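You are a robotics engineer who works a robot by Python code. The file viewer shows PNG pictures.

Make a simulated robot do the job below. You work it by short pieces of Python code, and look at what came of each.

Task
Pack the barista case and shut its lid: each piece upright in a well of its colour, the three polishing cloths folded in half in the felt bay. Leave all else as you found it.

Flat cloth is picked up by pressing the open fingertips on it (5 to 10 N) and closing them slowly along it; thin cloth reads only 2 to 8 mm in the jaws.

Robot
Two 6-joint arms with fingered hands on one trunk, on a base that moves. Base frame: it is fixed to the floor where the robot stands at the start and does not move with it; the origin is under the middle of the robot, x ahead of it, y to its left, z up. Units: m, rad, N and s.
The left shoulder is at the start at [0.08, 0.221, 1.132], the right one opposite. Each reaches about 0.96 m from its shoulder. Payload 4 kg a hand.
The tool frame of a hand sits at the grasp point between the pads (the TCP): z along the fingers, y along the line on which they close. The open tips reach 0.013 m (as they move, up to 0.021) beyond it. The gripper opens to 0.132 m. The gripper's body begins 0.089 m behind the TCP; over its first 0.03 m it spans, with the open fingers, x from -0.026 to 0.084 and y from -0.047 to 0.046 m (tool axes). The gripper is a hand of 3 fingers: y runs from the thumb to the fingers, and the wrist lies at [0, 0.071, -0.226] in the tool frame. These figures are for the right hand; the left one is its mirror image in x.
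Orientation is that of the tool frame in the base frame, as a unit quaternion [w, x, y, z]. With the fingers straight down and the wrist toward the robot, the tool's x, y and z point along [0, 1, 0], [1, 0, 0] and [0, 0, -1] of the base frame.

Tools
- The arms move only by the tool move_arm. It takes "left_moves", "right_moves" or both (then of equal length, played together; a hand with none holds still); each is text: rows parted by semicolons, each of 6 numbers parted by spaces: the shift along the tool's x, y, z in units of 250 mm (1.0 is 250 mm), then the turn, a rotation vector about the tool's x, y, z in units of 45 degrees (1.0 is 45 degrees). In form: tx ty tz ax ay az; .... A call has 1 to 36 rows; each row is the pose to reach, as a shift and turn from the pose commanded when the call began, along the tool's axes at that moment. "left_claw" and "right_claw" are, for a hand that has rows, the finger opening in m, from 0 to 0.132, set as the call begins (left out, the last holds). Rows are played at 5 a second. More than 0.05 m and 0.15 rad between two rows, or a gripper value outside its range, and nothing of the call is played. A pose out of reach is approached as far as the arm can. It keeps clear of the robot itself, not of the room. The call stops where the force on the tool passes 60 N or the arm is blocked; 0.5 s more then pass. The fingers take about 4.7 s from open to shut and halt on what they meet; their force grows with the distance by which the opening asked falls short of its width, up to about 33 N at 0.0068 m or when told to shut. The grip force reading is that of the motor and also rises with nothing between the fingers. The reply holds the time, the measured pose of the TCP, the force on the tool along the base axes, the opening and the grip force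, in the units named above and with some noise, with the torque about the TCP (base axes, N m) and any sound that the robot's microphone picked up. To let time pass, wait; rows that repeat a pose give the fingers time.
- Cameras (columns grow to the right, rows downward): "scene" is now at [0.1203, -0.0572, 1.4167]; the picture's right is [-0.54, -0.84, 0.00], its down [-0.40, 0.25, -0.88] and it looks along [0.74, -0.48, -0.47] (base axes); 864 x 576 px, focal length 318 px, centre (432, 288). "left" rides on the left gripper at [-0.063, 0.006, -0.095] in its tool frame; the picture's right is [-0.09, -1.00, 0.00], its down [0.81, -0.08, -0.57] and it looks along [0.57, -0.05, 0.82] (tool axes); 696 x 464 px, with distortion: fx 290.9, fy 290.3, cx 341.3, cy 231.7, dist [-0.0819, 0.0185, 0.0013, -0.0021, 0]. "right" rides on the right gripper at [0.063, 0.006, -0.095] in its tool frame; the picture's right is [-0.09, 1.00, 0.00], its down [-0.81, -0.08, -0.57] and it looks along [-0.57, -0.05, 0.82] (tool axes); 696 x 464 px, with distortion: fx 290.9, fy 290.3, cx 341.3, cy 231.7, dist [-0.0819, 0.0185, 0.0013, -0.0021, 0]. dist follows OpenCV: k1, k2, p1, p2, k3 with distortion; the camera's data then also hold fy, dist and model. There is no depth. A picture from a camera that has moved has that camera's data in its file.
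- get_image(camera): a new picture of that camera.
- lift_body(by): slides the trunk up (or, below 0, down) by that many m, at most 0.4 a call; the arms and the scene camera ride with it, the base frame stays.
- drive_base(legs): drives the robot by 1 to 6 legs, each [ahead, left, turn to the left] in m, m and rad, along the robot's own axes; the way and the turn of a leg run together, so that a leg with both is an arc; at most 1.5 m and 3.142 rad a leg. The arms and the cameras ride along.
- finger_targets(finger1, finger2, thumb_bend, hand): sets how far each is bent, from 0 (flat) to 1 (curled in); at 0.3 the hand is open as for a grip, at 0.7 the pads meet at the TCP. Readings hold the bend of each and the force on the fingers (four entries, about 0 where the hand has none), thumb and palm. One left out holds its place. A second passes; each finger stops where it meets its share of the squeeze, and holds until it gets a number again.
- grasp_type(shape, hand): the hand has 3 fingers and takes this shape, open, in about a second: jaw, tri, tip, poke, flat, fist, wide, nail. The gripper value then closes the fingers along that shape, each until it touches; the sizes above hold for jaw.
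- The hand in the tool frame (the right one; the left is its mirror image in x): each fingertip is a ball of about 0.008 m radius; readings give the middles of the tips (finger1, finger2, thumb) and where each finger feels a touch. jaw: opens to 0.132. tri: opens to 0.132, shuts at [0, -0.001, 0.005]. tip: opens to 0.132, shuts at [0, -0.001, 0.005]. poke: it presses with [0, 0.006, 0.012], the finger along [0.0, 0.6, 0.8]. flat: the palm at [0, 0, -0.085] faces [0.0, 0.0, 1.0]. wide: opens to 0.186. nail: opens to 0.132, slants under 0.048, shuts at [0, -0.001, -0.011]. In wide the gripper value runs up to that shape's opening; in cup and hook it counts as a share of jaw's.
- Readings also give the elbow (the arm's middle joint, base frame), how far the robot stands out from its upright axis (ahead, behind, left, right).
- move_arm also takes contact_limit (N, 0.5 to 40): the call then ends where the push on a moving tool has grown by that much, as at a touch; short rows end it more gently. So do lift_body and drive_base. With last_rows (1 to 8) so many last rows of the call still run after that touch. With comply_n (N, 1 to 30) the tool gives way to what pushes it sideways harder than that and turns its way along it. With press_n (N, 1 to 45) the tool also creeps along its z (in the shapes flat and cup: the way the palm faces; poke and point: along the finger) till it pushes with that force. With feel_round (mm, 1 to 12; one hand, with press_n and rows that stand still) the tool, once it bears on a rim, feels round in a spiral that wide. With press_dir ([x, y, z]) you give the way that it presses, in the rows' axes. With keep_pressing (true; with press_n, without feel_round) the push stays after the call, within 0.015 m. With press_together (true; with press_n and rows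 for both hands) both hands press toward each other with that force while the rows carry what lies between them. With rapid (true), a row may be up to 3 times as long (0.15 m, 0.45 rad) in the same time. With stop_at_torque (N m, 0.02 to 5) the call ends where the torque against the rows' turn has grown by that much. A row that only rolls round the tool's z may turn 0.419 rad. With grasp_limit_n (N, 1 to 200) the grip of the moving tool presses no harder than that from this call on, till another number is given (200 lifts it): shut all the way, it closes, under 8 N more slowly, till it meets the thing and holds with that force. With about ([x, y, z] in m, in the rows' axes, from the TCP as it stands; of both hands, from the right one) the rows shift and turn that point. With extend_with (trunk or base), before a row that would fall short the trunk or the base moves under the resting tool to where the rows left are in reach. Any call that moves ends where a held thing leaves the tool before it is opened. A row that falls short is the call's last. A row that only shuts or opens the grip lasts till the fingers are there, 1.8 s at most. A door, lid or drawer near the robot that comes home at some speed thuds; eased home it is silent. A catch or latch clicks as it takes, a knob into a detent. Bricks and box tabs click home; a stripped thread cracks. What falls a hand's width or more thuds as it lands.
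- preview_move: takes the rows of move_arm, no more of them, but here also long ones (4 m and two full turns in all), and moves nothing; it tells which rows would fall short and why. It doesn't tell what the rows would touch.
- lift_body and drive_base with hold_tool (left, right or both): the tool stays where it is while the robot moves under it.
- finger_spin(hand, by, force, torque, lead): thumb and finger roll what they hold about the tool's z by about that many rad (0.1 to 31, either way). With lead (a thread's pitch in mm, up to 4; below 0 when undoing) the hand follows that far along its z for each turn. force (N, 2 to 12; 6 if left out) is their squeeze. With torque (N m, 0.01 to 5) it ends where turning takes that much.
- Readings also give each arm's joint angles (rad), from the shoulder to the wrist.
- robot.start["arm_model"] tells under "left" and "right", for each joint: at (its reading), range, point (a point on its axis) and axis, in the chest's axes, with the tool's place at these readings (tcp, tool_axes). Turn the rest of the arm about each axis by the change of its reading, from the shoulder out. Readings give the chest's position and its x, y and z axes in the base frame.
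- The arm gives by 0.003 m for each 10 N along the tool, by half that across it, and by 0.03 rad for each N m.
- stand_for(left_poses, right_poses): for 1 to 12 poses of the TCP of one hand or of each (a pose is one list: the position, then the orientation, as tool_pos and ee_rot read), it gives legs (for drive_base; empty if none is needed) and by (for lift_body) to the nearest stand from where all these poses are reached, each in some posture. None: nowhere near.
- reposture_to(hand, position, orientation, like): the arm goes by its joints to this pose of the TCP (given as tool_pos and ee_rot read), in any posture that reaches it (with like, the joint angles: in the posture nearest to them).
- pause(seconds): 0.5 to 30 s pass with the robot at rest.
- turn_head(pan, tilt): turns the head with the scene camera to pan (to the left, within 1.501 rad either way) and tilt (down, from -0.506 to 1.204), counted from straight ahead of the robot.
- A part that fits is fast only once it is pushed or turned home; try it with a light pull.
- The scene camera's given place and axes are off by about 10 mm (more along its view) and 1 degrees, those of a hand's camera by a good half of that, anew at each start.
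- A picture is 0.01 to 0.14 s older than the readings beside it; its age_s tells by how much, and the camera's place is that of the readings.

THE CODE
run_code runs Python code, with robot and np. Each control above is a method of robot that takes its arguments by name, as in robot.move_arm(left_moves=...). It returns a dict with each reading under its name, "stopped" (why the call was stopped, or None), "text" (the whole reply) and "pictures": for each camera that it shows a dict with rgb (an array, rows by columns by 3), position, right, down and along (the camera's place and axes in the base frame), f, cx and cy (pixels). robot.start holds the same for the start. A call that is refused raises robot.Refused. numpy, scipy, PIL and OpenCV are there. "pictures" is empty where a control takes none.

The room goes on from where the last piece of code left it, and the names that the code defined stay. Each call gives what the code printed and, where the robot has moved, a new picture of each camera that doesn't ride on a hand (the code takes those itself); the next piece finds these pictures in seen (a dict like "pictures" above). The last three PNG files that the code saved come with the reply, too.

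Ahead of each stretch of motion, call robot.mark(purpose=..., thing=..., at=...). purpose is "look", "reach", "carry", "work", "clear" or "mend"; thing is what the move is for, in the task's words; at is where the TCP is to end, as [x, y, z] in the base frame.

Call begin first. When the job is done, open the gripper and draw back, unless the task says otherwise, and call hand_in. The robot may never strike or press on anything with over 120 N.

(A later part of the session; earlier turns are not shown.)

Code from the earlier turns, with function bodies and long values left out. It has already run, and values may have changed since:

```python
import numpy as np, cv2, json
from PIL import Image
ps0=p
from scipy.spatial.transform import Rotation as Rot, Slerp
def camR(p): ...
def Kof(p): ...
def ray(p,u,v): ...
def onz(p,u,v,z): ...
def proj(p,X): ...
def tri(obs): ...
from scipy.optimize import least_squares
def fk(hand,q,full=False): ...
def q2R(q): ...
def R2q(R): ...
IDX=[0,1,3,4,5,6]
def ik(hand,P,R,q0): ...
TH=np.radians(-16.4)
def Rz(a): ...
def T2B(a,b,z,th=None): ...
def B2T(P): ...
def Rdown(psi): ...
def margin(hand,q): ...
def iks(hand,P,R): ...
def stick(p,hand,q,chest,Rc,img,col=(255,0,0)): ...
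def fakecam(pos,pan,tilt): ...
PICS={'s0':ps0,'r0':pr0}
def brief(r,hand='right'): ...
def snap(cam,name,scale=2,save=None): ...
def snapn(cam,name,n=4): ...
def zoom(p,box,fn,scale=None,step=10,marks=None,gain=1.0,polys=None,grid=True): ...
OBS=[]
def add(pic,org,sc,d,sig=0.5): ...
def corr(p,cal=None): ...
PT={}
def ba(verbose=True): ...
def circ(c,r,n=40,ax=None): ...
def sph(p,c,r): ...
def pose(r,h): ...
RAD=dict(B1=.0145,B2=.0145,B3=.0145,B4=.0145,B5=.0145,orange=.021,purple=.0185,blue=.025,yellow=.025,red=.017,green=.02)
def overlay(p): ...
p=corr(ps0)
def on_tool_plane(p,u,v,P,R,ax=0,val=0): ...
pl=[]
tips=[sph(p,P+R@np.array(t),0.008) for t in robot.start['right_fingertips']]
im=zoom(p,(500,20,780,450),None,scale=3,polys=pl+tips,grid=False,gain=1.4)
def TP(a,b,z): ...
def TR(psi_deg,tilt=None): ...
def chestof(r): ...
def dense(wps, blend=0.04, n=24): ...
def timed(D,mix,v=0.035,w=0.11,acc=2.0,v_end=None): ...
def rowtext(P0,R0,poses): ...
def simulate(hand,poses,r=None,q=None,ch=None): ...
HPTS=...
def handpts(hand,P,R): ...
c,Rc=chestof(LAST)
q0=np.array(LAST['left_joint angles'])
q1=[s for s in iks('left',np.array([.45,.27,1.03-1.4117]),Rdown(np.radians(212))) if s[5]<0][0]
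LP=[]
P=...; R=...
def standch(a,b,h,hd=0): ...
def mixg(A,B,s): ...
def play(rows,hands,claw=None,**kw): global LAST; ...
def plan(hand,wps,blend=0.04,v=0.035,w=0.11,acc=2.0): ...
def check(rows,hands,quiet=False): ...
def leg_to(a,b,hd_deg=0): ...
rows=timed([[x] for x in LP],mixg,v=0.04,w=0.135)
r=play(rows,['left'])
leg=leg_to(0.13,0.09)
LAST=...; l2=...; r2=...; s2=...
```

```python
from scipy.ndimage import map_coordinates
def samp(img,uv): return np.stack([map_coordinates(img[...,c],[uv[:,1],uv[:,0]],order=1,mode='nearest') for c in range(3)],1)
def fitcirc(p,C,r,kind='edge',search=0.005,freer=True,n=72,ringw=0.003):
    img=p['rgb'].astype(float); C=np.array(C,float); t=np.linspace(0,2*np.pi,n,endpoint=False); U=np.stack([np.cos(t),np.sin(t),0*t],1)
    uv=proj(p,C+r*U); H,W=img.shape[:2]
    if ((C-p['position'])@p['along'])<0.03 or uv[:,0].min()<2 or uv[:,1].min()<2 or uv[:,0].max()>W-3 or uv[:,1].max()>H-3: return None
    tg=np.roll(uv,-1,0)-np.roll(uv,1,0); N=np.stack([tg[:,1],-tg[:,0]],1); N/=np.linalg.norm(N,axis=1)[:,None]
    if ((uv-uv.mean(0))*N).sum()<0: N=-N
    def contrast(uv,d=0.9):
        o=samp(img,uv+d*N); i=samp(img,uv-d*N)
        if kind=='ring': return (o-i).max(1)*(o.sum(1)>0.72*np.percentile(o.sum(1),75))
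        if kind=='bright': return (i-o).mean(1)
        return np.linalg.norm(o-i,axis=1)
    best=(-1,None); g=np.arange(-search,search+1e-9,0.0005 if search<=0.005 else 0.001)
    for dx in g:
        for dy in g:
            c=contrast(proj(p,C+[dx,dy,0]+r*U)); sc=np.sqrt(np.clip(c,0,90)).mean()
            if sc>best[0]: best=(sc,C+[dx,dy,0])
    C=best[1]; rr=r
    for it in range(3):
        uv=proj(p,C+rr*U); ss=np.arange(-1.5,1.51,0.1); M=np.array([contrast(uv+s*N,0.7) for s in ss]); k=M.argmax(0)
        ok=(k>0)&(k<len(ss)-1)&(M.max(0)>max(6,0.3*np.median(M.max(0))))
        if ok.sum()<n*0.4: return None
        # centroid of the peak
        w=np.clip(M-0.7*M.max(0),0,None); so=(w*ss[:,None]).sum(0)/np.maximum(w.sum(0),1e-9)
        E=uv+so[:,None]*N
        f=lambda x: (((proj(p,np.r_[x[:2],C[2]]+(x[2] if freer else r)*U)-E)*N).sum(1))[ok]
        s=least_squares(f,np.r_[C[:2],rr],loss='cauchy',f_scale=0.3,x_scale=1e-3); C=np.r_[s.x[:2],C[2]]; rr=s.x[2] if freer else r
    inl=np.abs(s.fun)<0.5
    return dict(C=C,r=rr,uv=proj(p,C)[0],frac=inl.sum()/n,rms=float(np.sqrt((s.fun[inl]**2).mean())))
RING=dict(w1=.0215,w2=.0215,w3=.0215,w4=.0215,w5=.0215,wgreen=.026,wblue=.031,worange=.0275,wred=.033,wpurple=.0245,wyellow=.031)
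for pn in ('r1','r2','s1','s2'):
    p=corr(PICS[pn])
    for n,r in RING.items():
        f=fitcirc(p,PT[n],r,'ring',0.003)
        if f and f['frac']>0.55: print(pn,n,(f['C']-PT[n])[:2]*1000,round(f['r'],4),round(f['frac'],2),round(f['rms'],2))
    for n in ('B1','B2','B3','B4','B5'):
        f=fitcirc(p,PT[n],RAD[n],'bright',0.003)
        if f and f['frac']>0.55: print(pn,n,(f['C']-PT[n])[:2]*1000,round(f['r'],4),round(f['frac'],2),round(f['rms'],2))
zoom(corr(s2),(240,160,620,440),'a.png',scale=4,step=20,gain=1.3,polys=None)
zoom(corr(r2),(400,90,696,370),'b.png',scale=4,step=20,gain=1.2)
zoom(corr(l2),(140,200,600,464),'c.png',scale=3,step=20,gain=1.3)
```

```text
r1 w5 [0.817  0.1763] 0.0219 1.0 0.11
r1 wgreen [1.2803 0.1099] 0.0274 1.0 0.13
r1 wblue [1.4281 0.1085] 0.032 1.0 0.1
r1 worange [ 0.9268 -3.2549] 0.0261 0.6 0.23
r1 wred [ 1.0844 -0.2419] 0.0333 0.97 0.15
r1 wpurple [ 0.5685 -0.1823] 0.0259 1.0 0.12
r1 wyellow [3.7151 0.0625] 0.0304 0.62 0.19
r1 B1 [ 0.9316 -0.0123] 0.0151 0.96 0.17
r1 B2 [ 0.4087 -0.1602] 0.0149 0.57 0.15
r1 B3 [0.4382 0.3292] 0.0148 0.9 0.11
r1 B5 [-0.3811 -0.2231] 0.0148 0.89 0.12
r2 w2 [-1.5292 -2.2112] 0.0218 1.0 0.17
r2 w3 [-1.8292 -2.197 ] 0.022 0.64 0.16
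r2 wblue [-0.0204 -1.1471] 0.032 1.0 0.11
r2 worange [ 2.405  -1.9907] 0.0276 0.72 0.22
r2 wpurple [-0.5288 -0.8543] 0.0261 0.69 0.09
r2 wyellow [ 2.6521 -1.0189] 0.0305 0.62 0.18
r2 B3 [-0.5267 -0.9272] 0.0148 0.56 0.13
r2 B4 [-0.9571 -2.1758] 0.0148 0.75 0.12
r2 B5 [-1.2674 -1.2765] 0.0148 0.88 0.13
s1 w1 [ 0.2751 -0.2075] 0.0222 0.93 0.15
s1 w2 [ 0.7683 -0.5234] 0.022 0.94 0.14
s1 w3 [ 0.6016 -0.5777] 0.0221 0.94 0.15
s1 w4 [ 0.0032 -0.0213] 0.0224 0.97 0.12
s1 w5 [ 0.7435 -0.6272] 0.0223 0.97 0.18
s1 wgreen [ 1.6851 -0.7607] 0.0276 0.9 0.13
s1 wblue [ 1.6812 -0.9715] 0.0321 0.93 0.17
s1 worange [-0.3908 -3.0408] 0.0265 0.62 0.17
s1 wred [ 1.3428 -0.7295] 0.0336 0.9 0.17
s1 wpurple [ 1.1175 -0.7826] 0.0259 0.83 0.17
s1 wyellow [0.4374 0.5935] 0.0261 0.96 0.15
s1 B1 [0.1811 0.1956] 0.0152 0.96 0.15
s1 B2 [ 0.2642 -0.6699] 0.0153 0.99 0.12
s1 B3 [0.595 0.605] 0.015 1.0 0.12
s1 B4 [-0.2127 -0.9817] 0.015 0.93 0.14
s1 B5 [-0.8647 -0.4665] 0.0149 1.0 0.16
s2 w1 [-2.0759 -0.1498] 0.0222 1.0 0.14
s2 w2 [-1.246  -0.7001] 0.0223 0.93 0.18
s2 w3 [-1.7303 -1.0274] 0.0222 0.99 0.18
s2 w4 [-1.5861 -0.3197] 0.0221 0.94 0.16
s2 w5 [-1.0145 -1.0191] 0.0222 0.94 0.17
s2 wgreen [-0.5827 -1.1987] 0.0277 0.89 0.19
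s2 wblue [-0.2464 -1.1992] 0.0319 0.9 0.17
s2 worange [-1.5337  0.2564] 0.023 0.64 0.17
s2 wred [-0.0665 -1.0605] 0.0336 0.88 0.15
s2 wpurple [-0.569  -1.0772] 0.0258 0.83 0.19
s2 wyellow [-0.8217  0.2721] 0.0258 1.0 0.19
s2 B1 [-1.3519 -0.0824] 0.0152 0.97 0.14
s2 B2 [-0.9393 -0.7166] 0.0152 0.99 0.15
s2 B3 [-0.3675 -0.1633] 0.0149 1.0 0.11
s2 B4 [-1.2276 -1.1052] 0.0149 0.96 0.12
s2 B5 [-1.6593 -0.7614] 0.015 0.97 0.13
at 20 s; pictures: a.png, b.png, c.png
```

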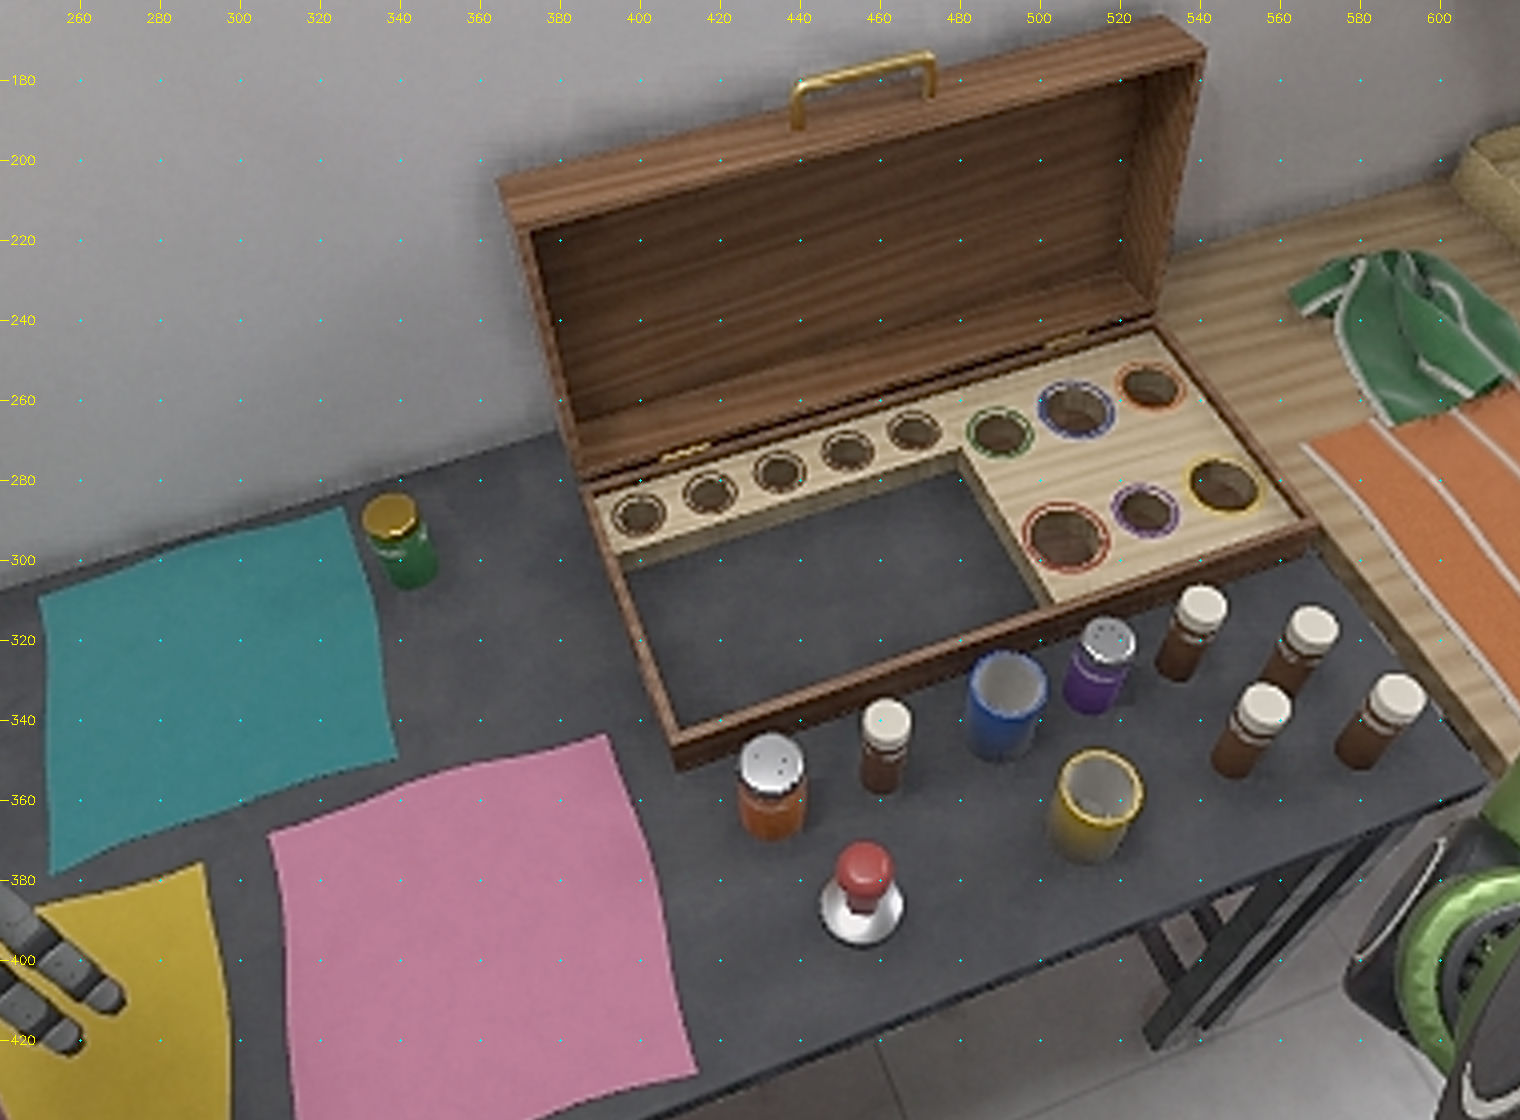

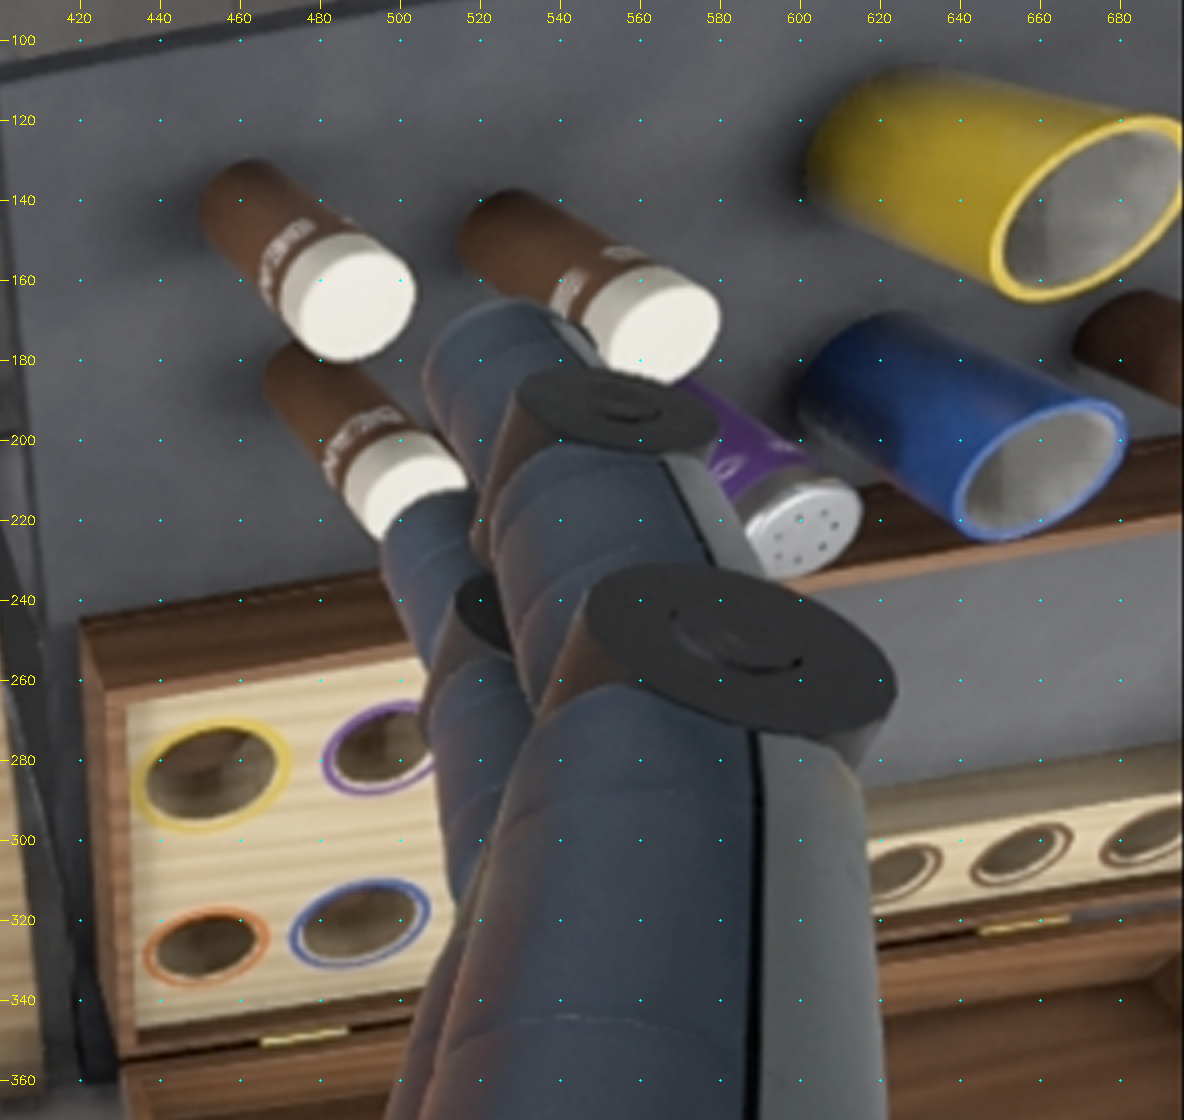

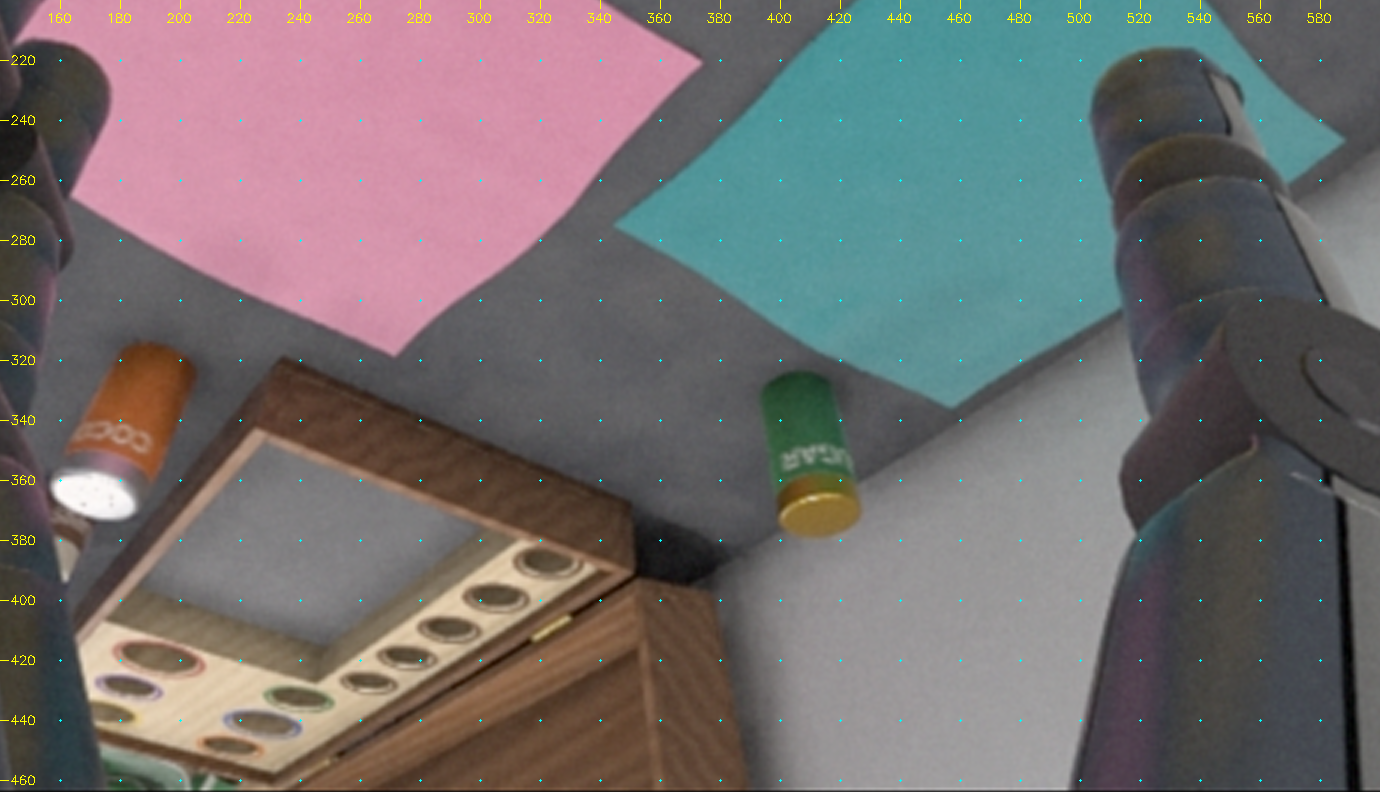

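```python
RING.update(w1=.022,w2=.022,w3=.022,w4=.022,w5=.022,wgreen=.0275,wblue=.032,worange=.029,wred=.0334,wpurple=.026,wyellow=.032)
for n in ('B1','B2','B3','B4','B5'): RAD[n]=.0149
add('s2',(240,160),4,dict(tBL=(39,597),tBR=(343,507),tFR=(398,758),tFL=(50,876),pBL=(268,833),pBR=(607,734),pFR=(698,1073),yBR=(203,862),green=(390,513),orange=(772,759),blue=(1008,682),purple=(1109,638),yellow=(1101,790),red=(866,865),FLt=(672,744),FLb=(678,771),FRt=(1322,521),bayBR=(960,450),hL=(686,452),hR=(1066,341),lidLb=(496,179),lidLr=(518,226),lidRb=(1164,16),hdL=(797,91),hdR=(930,57),wyellow=(1223,486),worange=(1150,386)))
add('r2',(400,90),4,dict(blue=(1039,469),yellow=(1092,208),purple=(805,531),wyellow=(212,774),worange=(206,947),FRt=(104,690),hR=(304,1038),hL=(1024,926)))
add('l2',(140,200),3,dict(pBL=(703,63),pBR=(395,357),tFR=(612,226),tBR=(953,409),tBL=(1346,141),green=(820,514),orange=(94,494),FLt=(256,427),FLb=(282,356),bayBR=(316,683),hL=(551,628),w1=(548,563),w2=(496,597),w3=(449,629),w4=(407,657),w5=(368,682),wgreen=(298,698),wblue=(262,722),worange=(230,746),wred=(159,657),wpurple=(128,687)))
add('l2',(0,0),2,dict(yBR=(794,383),yFR=(391,90),pFL=(372,168),tFL=(962,276)),0.7)
GONE=set()
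def auto(pn,search=0.003,verbose=True,minfrac=0.66,only=None):
    p=corr(PICS[pn]); got=[]
    items=[(n,r,'ring') for n,r in RING.items()]+[(n,RAD[n],'bright') for n in ('B1','B2','B3','B4','B5')]+[(n,RAD[n],'edge') for n in ('yellow','blue')]
    for n,r,kind in items:
        if n in GONE or (only and n not in only): continue
        f=fitcirc(p,PT[n],r,kind,search)
        if f and f['frac']>minfrac and abs(f['r']-r)<0.0007:
            OBS[:]=[o for o in OBS if not(o[0]==pn and o[1]==n)]
            OBS.append((pn,n,f['uv'][0],f['uv'][1],0.2 if f['frac']>.85 else 0.35)); got.append(f"{n}{np.round(B2T(f['C']-PT[n])[:2]*1000,1).tolist()}r{f['r']*1000:.1f}")
    if verbose: print(pn,' '.join(got))
ba(False)
for pn in ('s0','s1','s2','r0','r1','r2','l2'): auto(pn)
names=ba()
def show(ns): print('; '.join(f'{n} {B2T(PT[n])}' for n in ns))
show(names)
```

```text
s0 w1[1.0, 0.2]r22.2 w2[1.9, 0.1]r22.4 w3[1.4, 0.1]r22.2 w4[1.1, 0.3]r22.3 w5[2.1, -0.5]r22.0 wgreen[2.3, -0.5]r27.5 B1[0.1, 0.2]r15.0 B5[-0.4, 0.1]r14.9 yellow[0.7, -0.5]r25.0 blue[0.8, -0.6]r25.5
s1 w1[1.4, 0.8]r22.3 w2[1.9, 0.3]r22.0 w3[1.8, 0.4]r22.1 w4[0.8, 0.4]r22.4 w5[1.9, 0.2]r22.3 wgreen[2.5, 0.2]r27.6 wblue[2.4, -0.2]r32.2 wred[1.5, -0.6]r33.7 wpurple[1.3, -0.0]r25.9 B1[0.7, 0.8]r15.2 B2[0.9, -0.1]r15.3 B3[0.7, 1.5]r15.0 B4[0.5, -0.5]r15.0 B5[-0.4, 0.1]r14.9 yellow[0.9, 0.2]r25.6 blue[1.0, -0.1]r25.5
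s2 w1[-0.7, 0.0]r22.2 w2[0.1, -0.7]r22.3 w3[-0.1, -0.9]r22.3 w4[-0.4, -0.5]r22.2 w5[0.5, -0.9]r22.2 wgreen[0.6, -1.1]r27.8 wblue[0.7, -1.2]r31.9 wred[0.2, -1.5]r33.7 wpurple[-0.1, -1.0]r25.9 B1[-0.6, -0.0]r15.2 B2[-0.1, -0.6]r15.2 B3[0.1, 0.4]r14.9 B4[-0.3, -1.0]r15.0 B5[-1.0, -0.5]r15.0 yellow[-0.2, -0.5]r25.5 blue[0.1, -0.6]r25.1
r0 w4[3.1, -1.4]r22.1 B1[1.9, -0.5]r15.0 B3[0.8, -0.2]r15.0 B5[-0.2, -0.9]r14.9
r1 w5[1.6, 0.9]r21.9 wgreen[2.0, 0.9]r27.5 wblue[2.3, 0.8]r32.1 worange[1.5, 0.6]r29.2 wred[1.4, 0.4]r33.4 wpurple[1.0, 0.3]r25.9 B1[1.1, 0.5]r15.1 B3[0.9, 0.7]r14.9 B5[0.2, -0.1]r14.8 yellow[1.3, 0.2]r25.2
r2 w2[-0.6, -1.7]r21.8 wblue[1.1, -0.8]r32.1 wpurple[-0.0, -0.7]r26.1 B4[0.2, -2.1]r14.8 B5[-0.4, -1.3]r14.9 blue[0.4, -1.0]r25.3
l2 w1[0.5, -1.0]r21.7 w2[1.4, -2.1]r21.7 w3[1.2, -2.2]r21.8 w4[0.8, -2.1]r21.9 w5[1.7, -2.6]r21.8 wgreen[2.0, -3.3]r27.1 wblue[2.2, -4.4]r32.0 wred[2.5, -5.8]r33.2 wpurple[2.2, -4.3]r25.7
cost 47.671282217980675 n 465
{'scene': array([ 0.0028,  0.0068,  0.0073, -0.0034, -0.019 ,  0.0114]), 'right': array([-0.0044, -0.0001, -0.0084,  0.0004, -0.0077, -0.004 ]), 'left': array([ 0.002 , -0.0011,  0.0102,  0.0017, -0.0054,  0.0009])}
  res s1 FLt [0.1856 1.5624]
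sd [0.0022 0.0021 0.0027 0.0018 0.0025 0.0022 0.0014 0.0017 0.0021 0.0019 0.002  0.0025 0.0025 0.003  0.0023 0.0023 0.0027 0.0028]
B1 [ 0.5904 -0.1329  0.9033]; B2 [ 0.5953 -0.3716  0.9036]; B3 [ 0.5534 -0.4314  0.904 ]; B4 [ 0.5137 -0.3681  0.9036]; B5 [ 0.4894 -0.4531  0.9037]; FLb [0.6438 0.0004 0.8191]; FLt [0.6438 0.0007 0.8631]; FRt [ 0.6473 -0.5158  0.8626]; bayBR [ 0.8169 -0.2972  0.8551]; blue [ 0.5922 -0.2233  0.8903]; green [0.8854 0.1447 0.8911]; hL [ 0.8839 -0.0855  0.8664]; hR [ 0.8856 -0.4269  0.8674]; hdL [ 0.94   -0.2048  1.1331]; hdR [ 0.9458 -0.3051  1.1306]; lidLb [0.9705 0.0023 1.0969]; lidLr [0.9101 0.0017 1.103 ]; lidRb [ 0.9719 -0.5126  1.0979]; oBL [ 0.7397 -0.5773  0.8259]; oFL [ 0.4581 -0.5752  0.8188]; orange [ 0.5928 -0.0534  0.895 ]; pBL [0.6995 0.2791 0.8197]; pBR [0.6915 0.0388 0.8193]; pFL [0.4557 0.2883 0.8188]; pFR [0.4478 0.0485 0.8191]; purple [ 0.596  -0.3002  0.8966]; red [ 0.5044 -0.0829  0.9028]; tBL [0.9644 0.4283 0.8192]; tBR [0.9691 0.1884 0.8195]; tFL [0.7212 0.4246 0.8189]; tFR [0.7252 0.1846 0.8193]; tabBL [0.9807 0.5847 0.8192]; w1 [ 0.8454 -0.0345  0.8555]; w2 [ 0.8462 -0.0935  0.8553]; w3 [ 0.8463 -0.1518  0.8557]; w4 [ 0.8469 -0.2106  0.8555]; w5 [ 0.847  -0.2689  0.8557]; wblue [ 0.8204 -0.4029  0.8558]; wgreen [ 0.8202 -0.3332  0.8558]; worange [ 0.8209 -0.4724  0.8554]; wpurple [ 0.7085 -0.4033  0.8554]; wred [ 0.7081 -0.3339  0.8555]; wyellow [ 0.7076 -0.4726  0.8552]; yBL [0.6938 0.5648 0.8191]; yBR [0.6945 0.3242 0.819 ]; yFL [0.4496 0.5639 0.8192]; yFR [0.4506 0.3247 0.8192]; yellow [ 0.5045 -0.2447  0.8903]
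at 20 s; pictures: none, as the robot has not moved
```

```python
ZT=0.8185; ZD=0.8555
def azim(hand,a,b):
    c,Rc=chestof(LAST); s=B2T(c+Rc@np.array([.078,.221 if hand=='left' else -.221,0])); return np.degrees(np.arctan2(b-s[1],a-s[0]))
def go(hand,wps,claw=None,blend=0.04,v=0.035,w=0.11,acc=2.0,pad=0,quiet=True,**kw):
    rows=plan(hand,wps,blend,v,w,acc); rows=rows+[rows[-1]]*pad
    assert check(rows,[hand],quiet),'plan not feasible'
    r=play(rows,[hand],claw,**kw)
    P,R=pose(r,hand); e=B2T(P-wps[-1][0])*1000; er=Rot.from_matrix(R@wps[-1][1].T).as_rotvec()
    print(f"t={r['t']} rows={len(rows)} stop={r['stopped']} T={B2T(P)} err_mm={e.round(1)} rot={B2T(er).round(3)} F={r[hand+'_wrist_force']} w={r[hand+'_grip_width']} gf={r[hand+'_grip_force']}",{k:v for k,v in r.items() if 'sound' in k or 'hear' in k})
    return r
def look(name,fn='a.png',box=(0,0,696,464),cam='right',n=2,polys=True):
    p=snapn(cam,name,n); pc=corr(p)
    pl=[]
    if polys:
        for k,r in list(RAD.items()):
            if k not in GONE and ((PT[k]-pc['position'])@pc['along'])>0.05: pl.append(proj(pc,circ(PT[k],r)))
        for k,r in RING.items():
            if ((PT[k]-pc['position'])@pc['along'])>0.05: pl.append(proj(pc,circ(PT[k],r)))
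        pl=[x for x in pl if np.abs(x).max()<1500]
    if fn: zoom(pc,box,fn,polys=pl,grid=False,gain=1.2)
    return pc
a,b,z=B2T(PT['B5']); psi=azim('right',a,b)+160; print(psi)
robot.mark(purpose='reach',thing='brown bottle',at=TP(a,b,z-0.003).tolist())
r=go('right',[(TP(a-0.005,b-0.01,z+0.10),TR(psi)),(TP(a,b,z+0.045),TR(psi))],claw=0.055,pad=2)
print(r['right_fingertips'],r['right_bend'])
look('r3'); auto('r3')
```

```text
110.53518739188164
t=22.4 rows=10 stop=None T=[ 0.4907 -0.4528  0.9488] err_mm=[1.3 0.4 0.1] rot=[-0.004  0.001  0.002] F=[-0.2, 0.4, 0.9] w=0.0551 gf=0.0 {}
[[0.012, 0.0346, 0.0055], [-0.0117, 0.0353, 0.0054], [0.0, -0.037, 0.0041]] [0.53, 0.53, 0.53]
r3 w4[2.6, 2.6]r22.0 w5[2.9, 1.9]r22.0 wgreen[2.1, 1.3]r27.7 wblue[2.5, 0.9]r32.2 worange[3.7, 0.1]r29.3 wred[0.8, 1.2]r33.6 wpurple[1.1, 0.8]r26.0 wyellow[2.9, 0.0]r32.5 B1[0.5, 2.7]r15.3 B2[0.6, 1.7]r15.0 B3[0.3, 0.7]r14.9
at 22 s; pictures: scene, a.png
```

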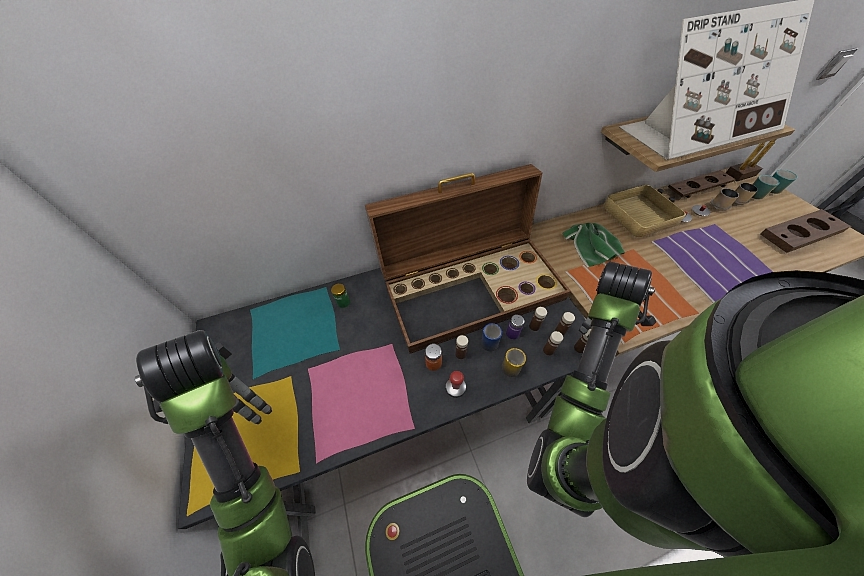

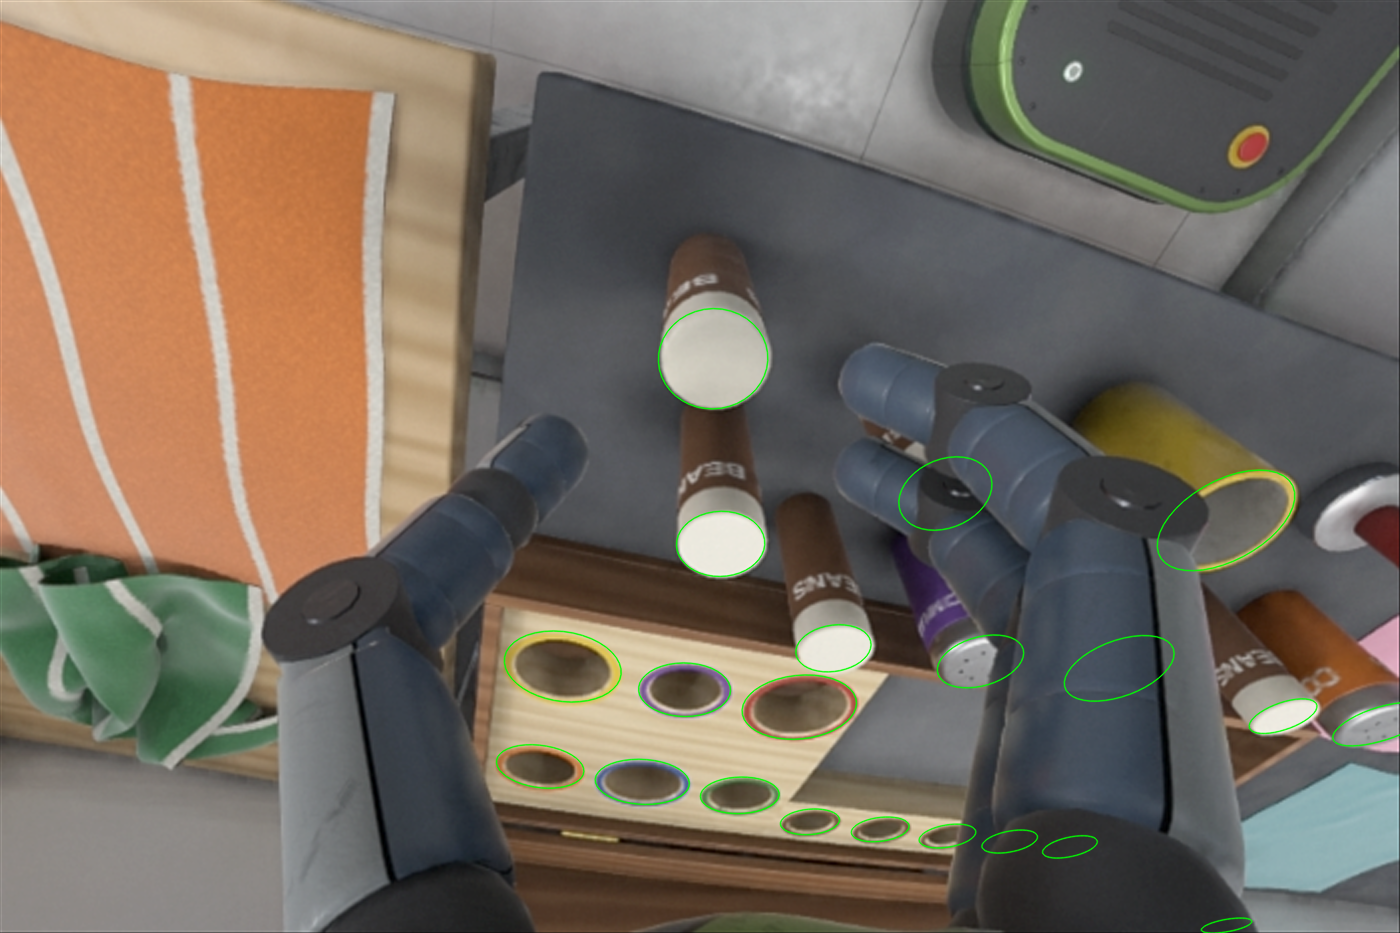

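```python
f=fitcirc(corr(PICS['r3']),PT['B5'],RAD['B5'],'bright',0.002); print(f, B2T(f['C']-PT['B5']))
OBS.append(('r3','B5',*f['uv'],0.3))
ba(); show(['B5','B4','B3','B2','w1','w5','pFR'])
a,b,z=B2T(PT['B5'])
Rg=TR(psi); Pg=TP(a,b,z-0.006)-Rg@np.array([0,0.001,0])
r=go('right',[(Pg,Rg)],v=0.02)
def close(hand,force=15,claw=0.0,n=1):
    global LAST
    LAST=robot.move_arm(**{hand+'_moves':'; '.join(['0 0 0 0 0 0']*n),hand+'_claw':claw},grasp_limit_n=force); r=LAST
    print('close t',r['t'],r['stopped'],'w',r[hand+'_grip_width'],'gf',r[hand+'_grip_force'],'ff',r[hand+'_finger forces'],'F',r[hand+'_wrist_force'],'tips',r[hand+'_fingertips'])
    return r
r=close('right',15); print(r['text'])
look('r4',polys=False)
```

```text
{'C': array([ 0.3413, -0.5721,  0.9037]), 'r': np.float64(0.015008848262995977), 'uv': array([355.6811, 179.0416]), 'frac': np.float64(0.625), 'rms': 0.13654484209148826} [-0.0004  0.0007  0.    ]
cost 52.13941024311045 n 495
{'scene': array([ 0.0033,  0.0069,  0.0074, -0.0033, -0.0193,  0.0113]), 'right': array([-0.005 , -0.    , -0.008 ,  0.0006, -0.0062, -0.0042]), 'left': array([ 0.0008, -0.0006,  0.01  ,  0.0016, -0.0049,  0.0009])}
  res s1 FLt [0.181 1.575]
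sd [0.0019 0.002  0.0021 0.0017 0.0024 0.002  0.001  0.0015 0.002  0.0016 0.0018 0.0022 0.0022 0.0025 0.0021 0.0023 0.0026 0.0026]
B5 [ 0.4892 -0.4532  0.904 ]; B4 [ 0.5135 -0.3682  0.904 ]; B3 [ 0.5532 -0.4316  0.9043]; B2 [ 0.5947 -0.3714  0.9043]; w1 [ 0.8445 -0.0347  0.8563]; w5 [ 0.8463 -0.269   0.8564]; pFR [0.4473 0.0481 0.82  ]
t=23.9 rows=5 stop=None T=[ 0.4887 -0.4538  0.8978] err_mm=[-0.9  0.4 -0.2] rot=[-0.003  0.001  0.002] F=[-0.4, 0.9, 0.6] w=0.0551 gf=0.0 {}
close t 25.9 None w 0.0238 gf 14.4 ff [6.7, 6.9, 0.1, 0.0, 13.7, 0.1] F [-0.3, 0.6, 0.7] tips [[0.0122, 0.0185, 0.005], [-0.0118, 0.0194, 0.0051], [0.0003, -0.0187, 0.0033]]
t: 25.9
left_tool_pos: [0.6631, 0.1802, 1.0298]
left_ee_rot: [-0.001, 0.798, -0.603, 0.0]
left_wrist_force: [0.4, 0.9, 1.0]
left_mean force: [0.51, 0.56, 0.91]
left_ft_torque: [-0.16, 0.04, 0.08]
left_grip_width: 0.1319
left_grip_force: 0.1
left_shape: jaw
left_bend: [0.3, 0.3, 0.3]
left_finger forces: [0.0, 0.0, 0.0, 0.1, 0.0, 0.0]
left_fingertips: [[-0.0121, 0.074, 0.0052], [0.012, 0.0737, 0.005], [-0.0001, -0.0754, 0.0042]]
left_joint angles: [0.037, 0.01, 0.0, 2.358, -0.335, -1.73, -2.78]
left_elbow: [0.335, 0.227, 1.037]
right_tool_pos: [0.3407, -0.5734, 0.8979]
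right_ee_rot: [0.0, -0.037, 0.999, -0.002]
right_wrist_force: [-0.3, 0.6, 0.7]
right_mean force: [-0.25, 0.59, 0.73]
right_ft_torque: [-0.08, -0.05, 0.02]
right_grip_width: 0.0238
right_grip_force: 14.4
right_shape: jaw
right_bend: [0.64, 0.63, 0.63]
right_finger forces: [6.7, 6.9, 0.1, 0.0, 13.7, 0.1]
right_fingertips: [[0.0122, 0.0185, 0.005], [-0.0118, 0.0194, 0.0051], [0.0003, -0.0187, 0.0033]]
right_touch: [[0.0089, 0.0145, 0.0035], [-0.0078, 0.015, 0.0038], [-0.0003, -0.0124, 0.0029]]
right_joint angles: [0.806, -0.044, 0.0, 1.984, -0.269, -1.292, -2.747]
right_elbow: [0.181, -0.206, 1.036]
right joints allow a turn about the tool's z of: [1.222, -0.175]
trunk travel left (down, up): [-0.664, 0.176]
robot x, y, heading: [0.1585, 0.0501, -0.283]
stands out: [0.53, 0.29, 0.35, 0.61]
chest position: [0.1577, 0.0461, 1.4117]
chest axes: [[0.9597, -0.2811, -0.0015], [0.2811, 0.9597, 0.0005], [0.0013, -0.0009, 1.0]]
head pan, tilt: [-0.353, 0.92]
at 26 s; pictures: scene, a.png
```

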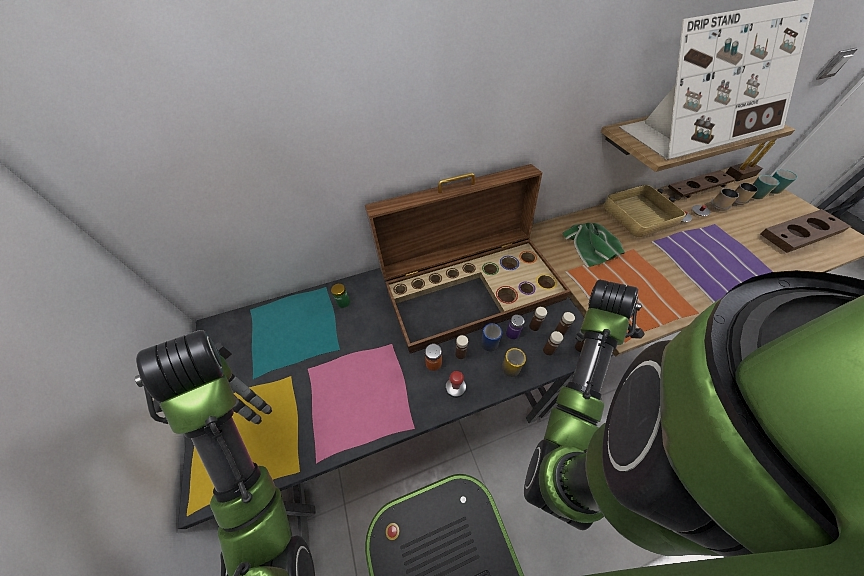

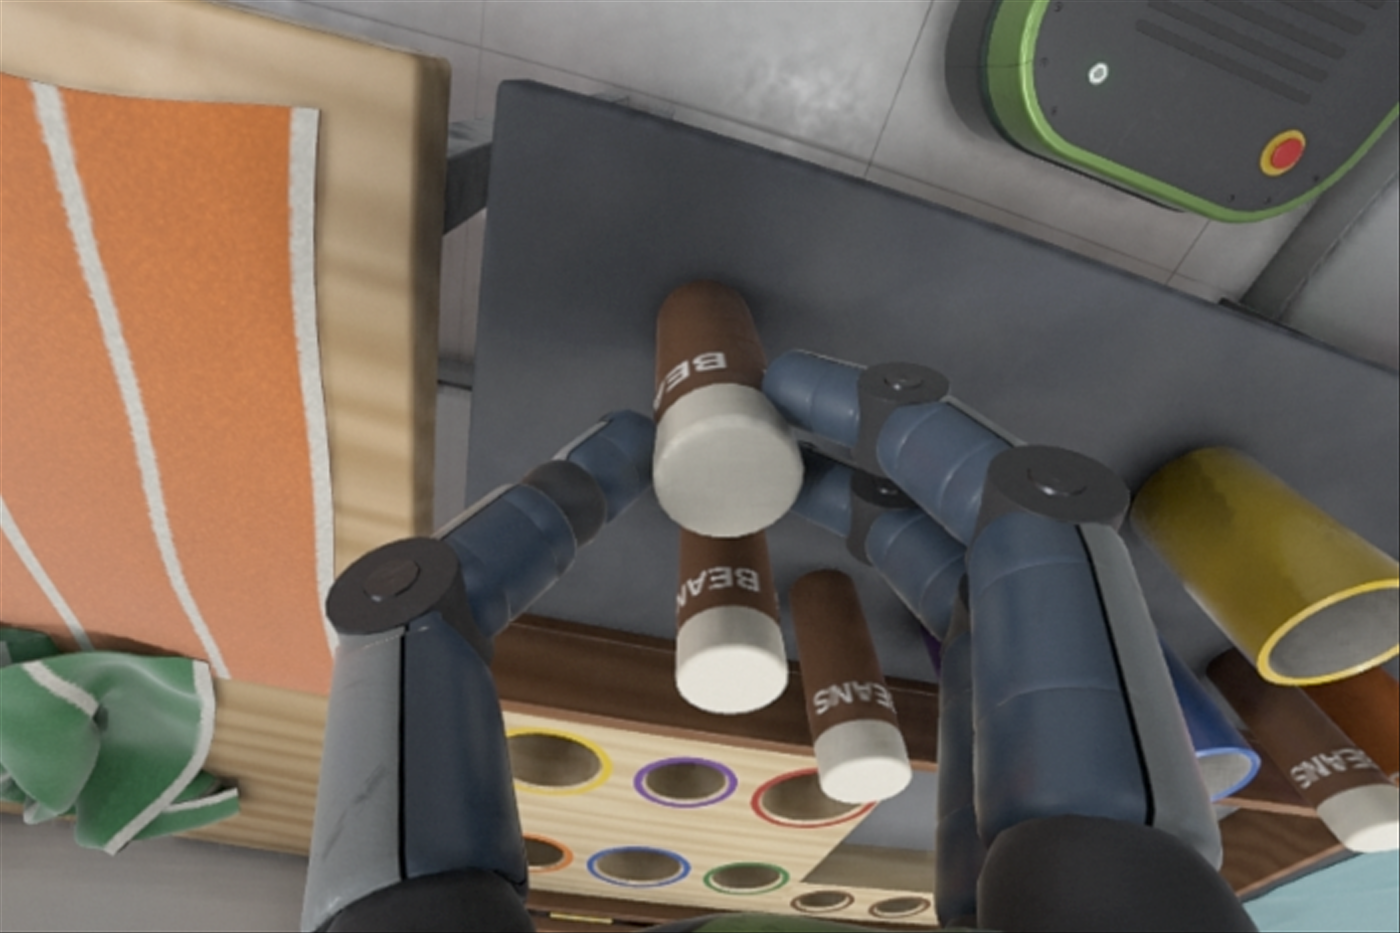

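```python
def circum(T):
    T=np.array(T)[:,:2]; A=2*(T[1:]-T[0]); b=(T[1:]**2).sum(1)-(T[0]**2).sum(); c=np.linalg.solve(A,b); return c,np.linalg.norm(T[0]-c)
print(circum(LAST['right_touch']))
def toolcam(p,P,R):
    q=dict(p); q['position']=R.T@(p['position']-P)
    for k in('right','down','along'): q[k]=R.T@p[k]
    return q
def fitarc(p,C,r,a0,a1,search=0.004,n=40,freer=False):
    img=p['rgb'].astype(float); C=np.array(C,float); t=np.radians(np.linspace(a0,a1,n)); U=np.stack([np.cos(t),np.sin(t),0*t],1)
    uv=proj(p,C+r*U); N=proj(p,C+r*1.01*U)-uv; tg=np.gradient(uv,axis=0); Nn=np.stack([tg[:,1],-tg[:,0]],1); Nn/=np.linalg.norm(Nn,axis=1)[:,None]; N=Nn*np.sign((Nn*N).sum(1))[:,None]
    con=lambda uv,d=1.: np.linalg.norm(samp(img,uv+d*N)-samp(img,uv-d*N),axis=1)
    g=np.arange(-search,search+1e-9,.0004); best=max(((np.sqrt(con(proj(p,C+[x,y,0]+r*U))).mean(),x,y) for x in g for y in g)); C=C+[best[1],best[2],0]; rr=r
    for it in range(3):
        uv=proj(p,C+rr*U); ss=np.arange(-2,2.01,.1); M=np.array([con(uv+s*N) for s in ss]); w=np.clip(M-.7*M.max(0),0,None); E=uv+((w*ss[:,None]).sum(0)/np.maximum(w.sum(0),1e-9))[:,None]*N
        s=least_squares(lambda x:((proj(p,np.r_[x[:2],C[2]]+(x[2] if freer else r)*U)-E)*N).sum(1),np.r_[C[:2],rr],loss='cauchy',f_scale=.3,x_scale=1e-3); C=np.r_[s.x[:2],C[2]]; rr=s.x[2] if freer else r
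    return dict(C=C,r=rr,frac=(np.abs(s.fun)<.5).mean(),pl=proj(p,circ(C,rr)))
P,R=pose(LAST,'right'); tc=toolcam(corr(PICS['r4']),P,R)
ztop=P[2]-PT['B5'][2]; zbot=P[2]-ZT; print(ztop,zbot,'B5 in tool',R.T@(PT['B5']-P),R.T@([*PT['B5'][:2],ZT]-P))
ft=fitarc(tc,[0,.002,ztop],.0149,0,360,freer=True); fb=fitarc(tc,[0,.002,zbot],.0145,-80,80,freer=True); fb2=fitarc(tc,[0,.002,zbot],.0145,-80,80)
for f in(ft,fb,fb2): print(f['C'],f['r'],f['frac'])
zoom(tc,(290,120,430,290),'a.png',polys=[ft['pl'],fb['pl']],grid=False,gain=1.4)
```

```text
(array([0.0002, 0.0025]), np.float64(0.014866206293716317))
-0.006054766787571886 0.07940000000000003 B5 in tool [-0.0007  0.0004 -0.0061] [-0.0007  0.0008  0.0794]
[-0.0016  0.0013 -0.0061] 0.015119031608393452 0.775
[-0.0021 -0.0019  0.0794] 0.015274449355834784 0.9
[-0.0011 -0.0017  0.0794] 0.0145 0.7
at 26 s; pictures: a.png
```

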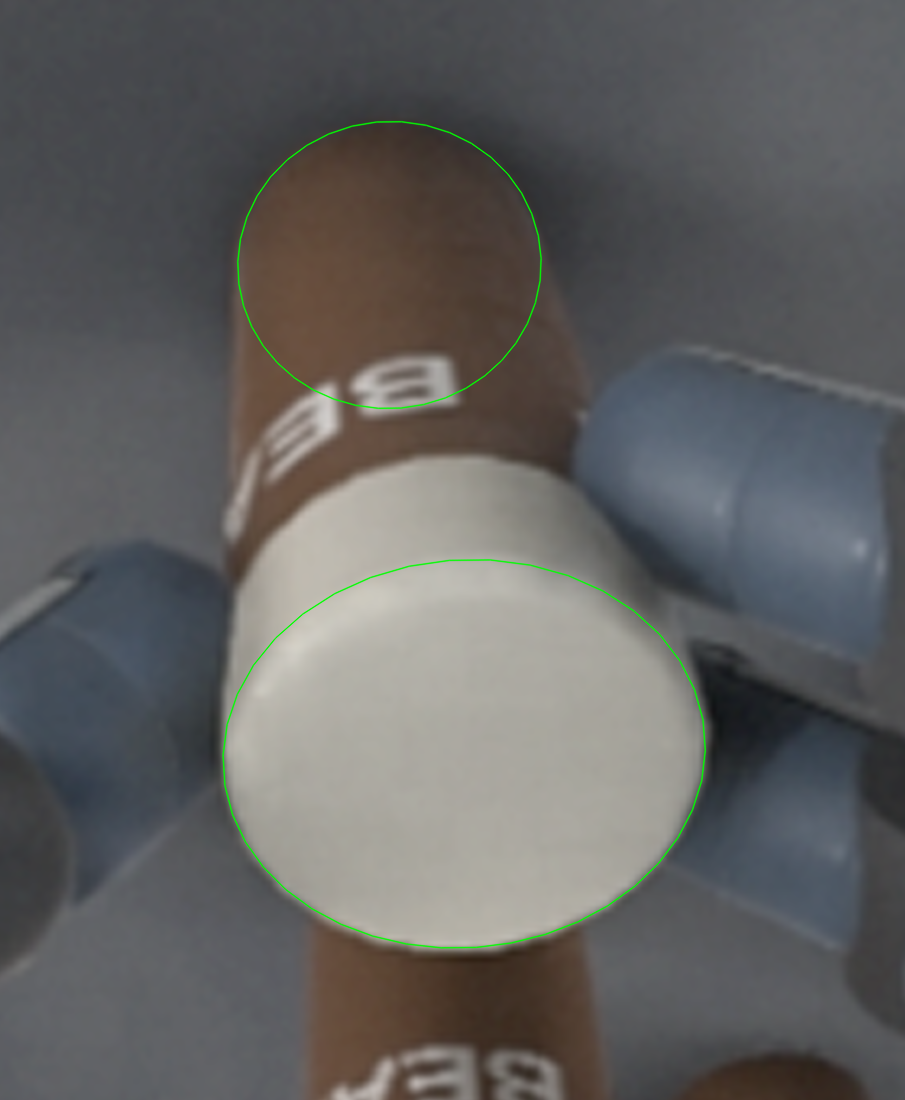

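```python
auto('r4',only=['B2','B3','wpurple','wblue','wgreen','w5','w4'],search=0.004)
GONE.add('B5')
def upright(psi,u):
    u=np.array(u)/np.linalg.norm(u); ax=np.cross(u,[0,0,1.]); return TR(psi)@Rot.from_rotvec(ax).as_matrix()
def target(W,z,psi,foot,u):
    R=upright(psi,u); return np.array([W[0],W[1],z])-R@foot,R
HELD=dict(foot=np.array([-0.0017,-0.0019,zbot]),u=np.array([-0.003,-0.035,1]),ztop=ztop)
W=PT['w5']; wa,wb,_=B2T(W); psiw=azim('right',wa,wb)+160
Pt,Rt=target(W,ZD+0.012,psiw,HELD['foot'],HELD['u'])
P,R=pose(LAST,'right')
robot.mark(purpose='carry',thing='brown bottle',at=(Pt-[0,0,0.04]).tolist())
r=go('right',[(P+[0,0,0.125],R),(TP(0.66,-0.35,1.01),TR(psiw-12)),(Pt+TP(-0.03,0,0.02),Rt),(Pt,Rt)],blend=[0.035,0.06,0.03],pad=1)
print(r['right_touch'],r['right_finger forces'])
pc=look('r5'); auto('r5')
```

```text
r4 w4[2.4, 2.5]r21.9 w5[2.8, 2.0]r22.0 wgreen[2.5, 1.7]r27.7 wblue[2.5, 1.1]r32.2 wpurple[1.3, 0.9]r26.1 B2[1.1, 1.5]r15.2 B3[0.5, 0.8]r15.1
t=30.0 rows=18 stop=None T=[ 0.8471 -0.2728  0.9476] err_mm=[ 0.9 -2.2  0.7] rot=[ 0.009 -0.002 -0.002] F=[-0.8, 0.7, 0.6] w=0.0238 gf=14.8 {}
[[0.0081, 0.0155, 0.004], [-0.0084, 0.0146, 0.0035], [0.0009, -0.0125, 0.0031]] [6.4, 6.9, 0.0, 0.0, 13.4, 0.0]
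r5
at 30 s; pictures: scene, a.png
```

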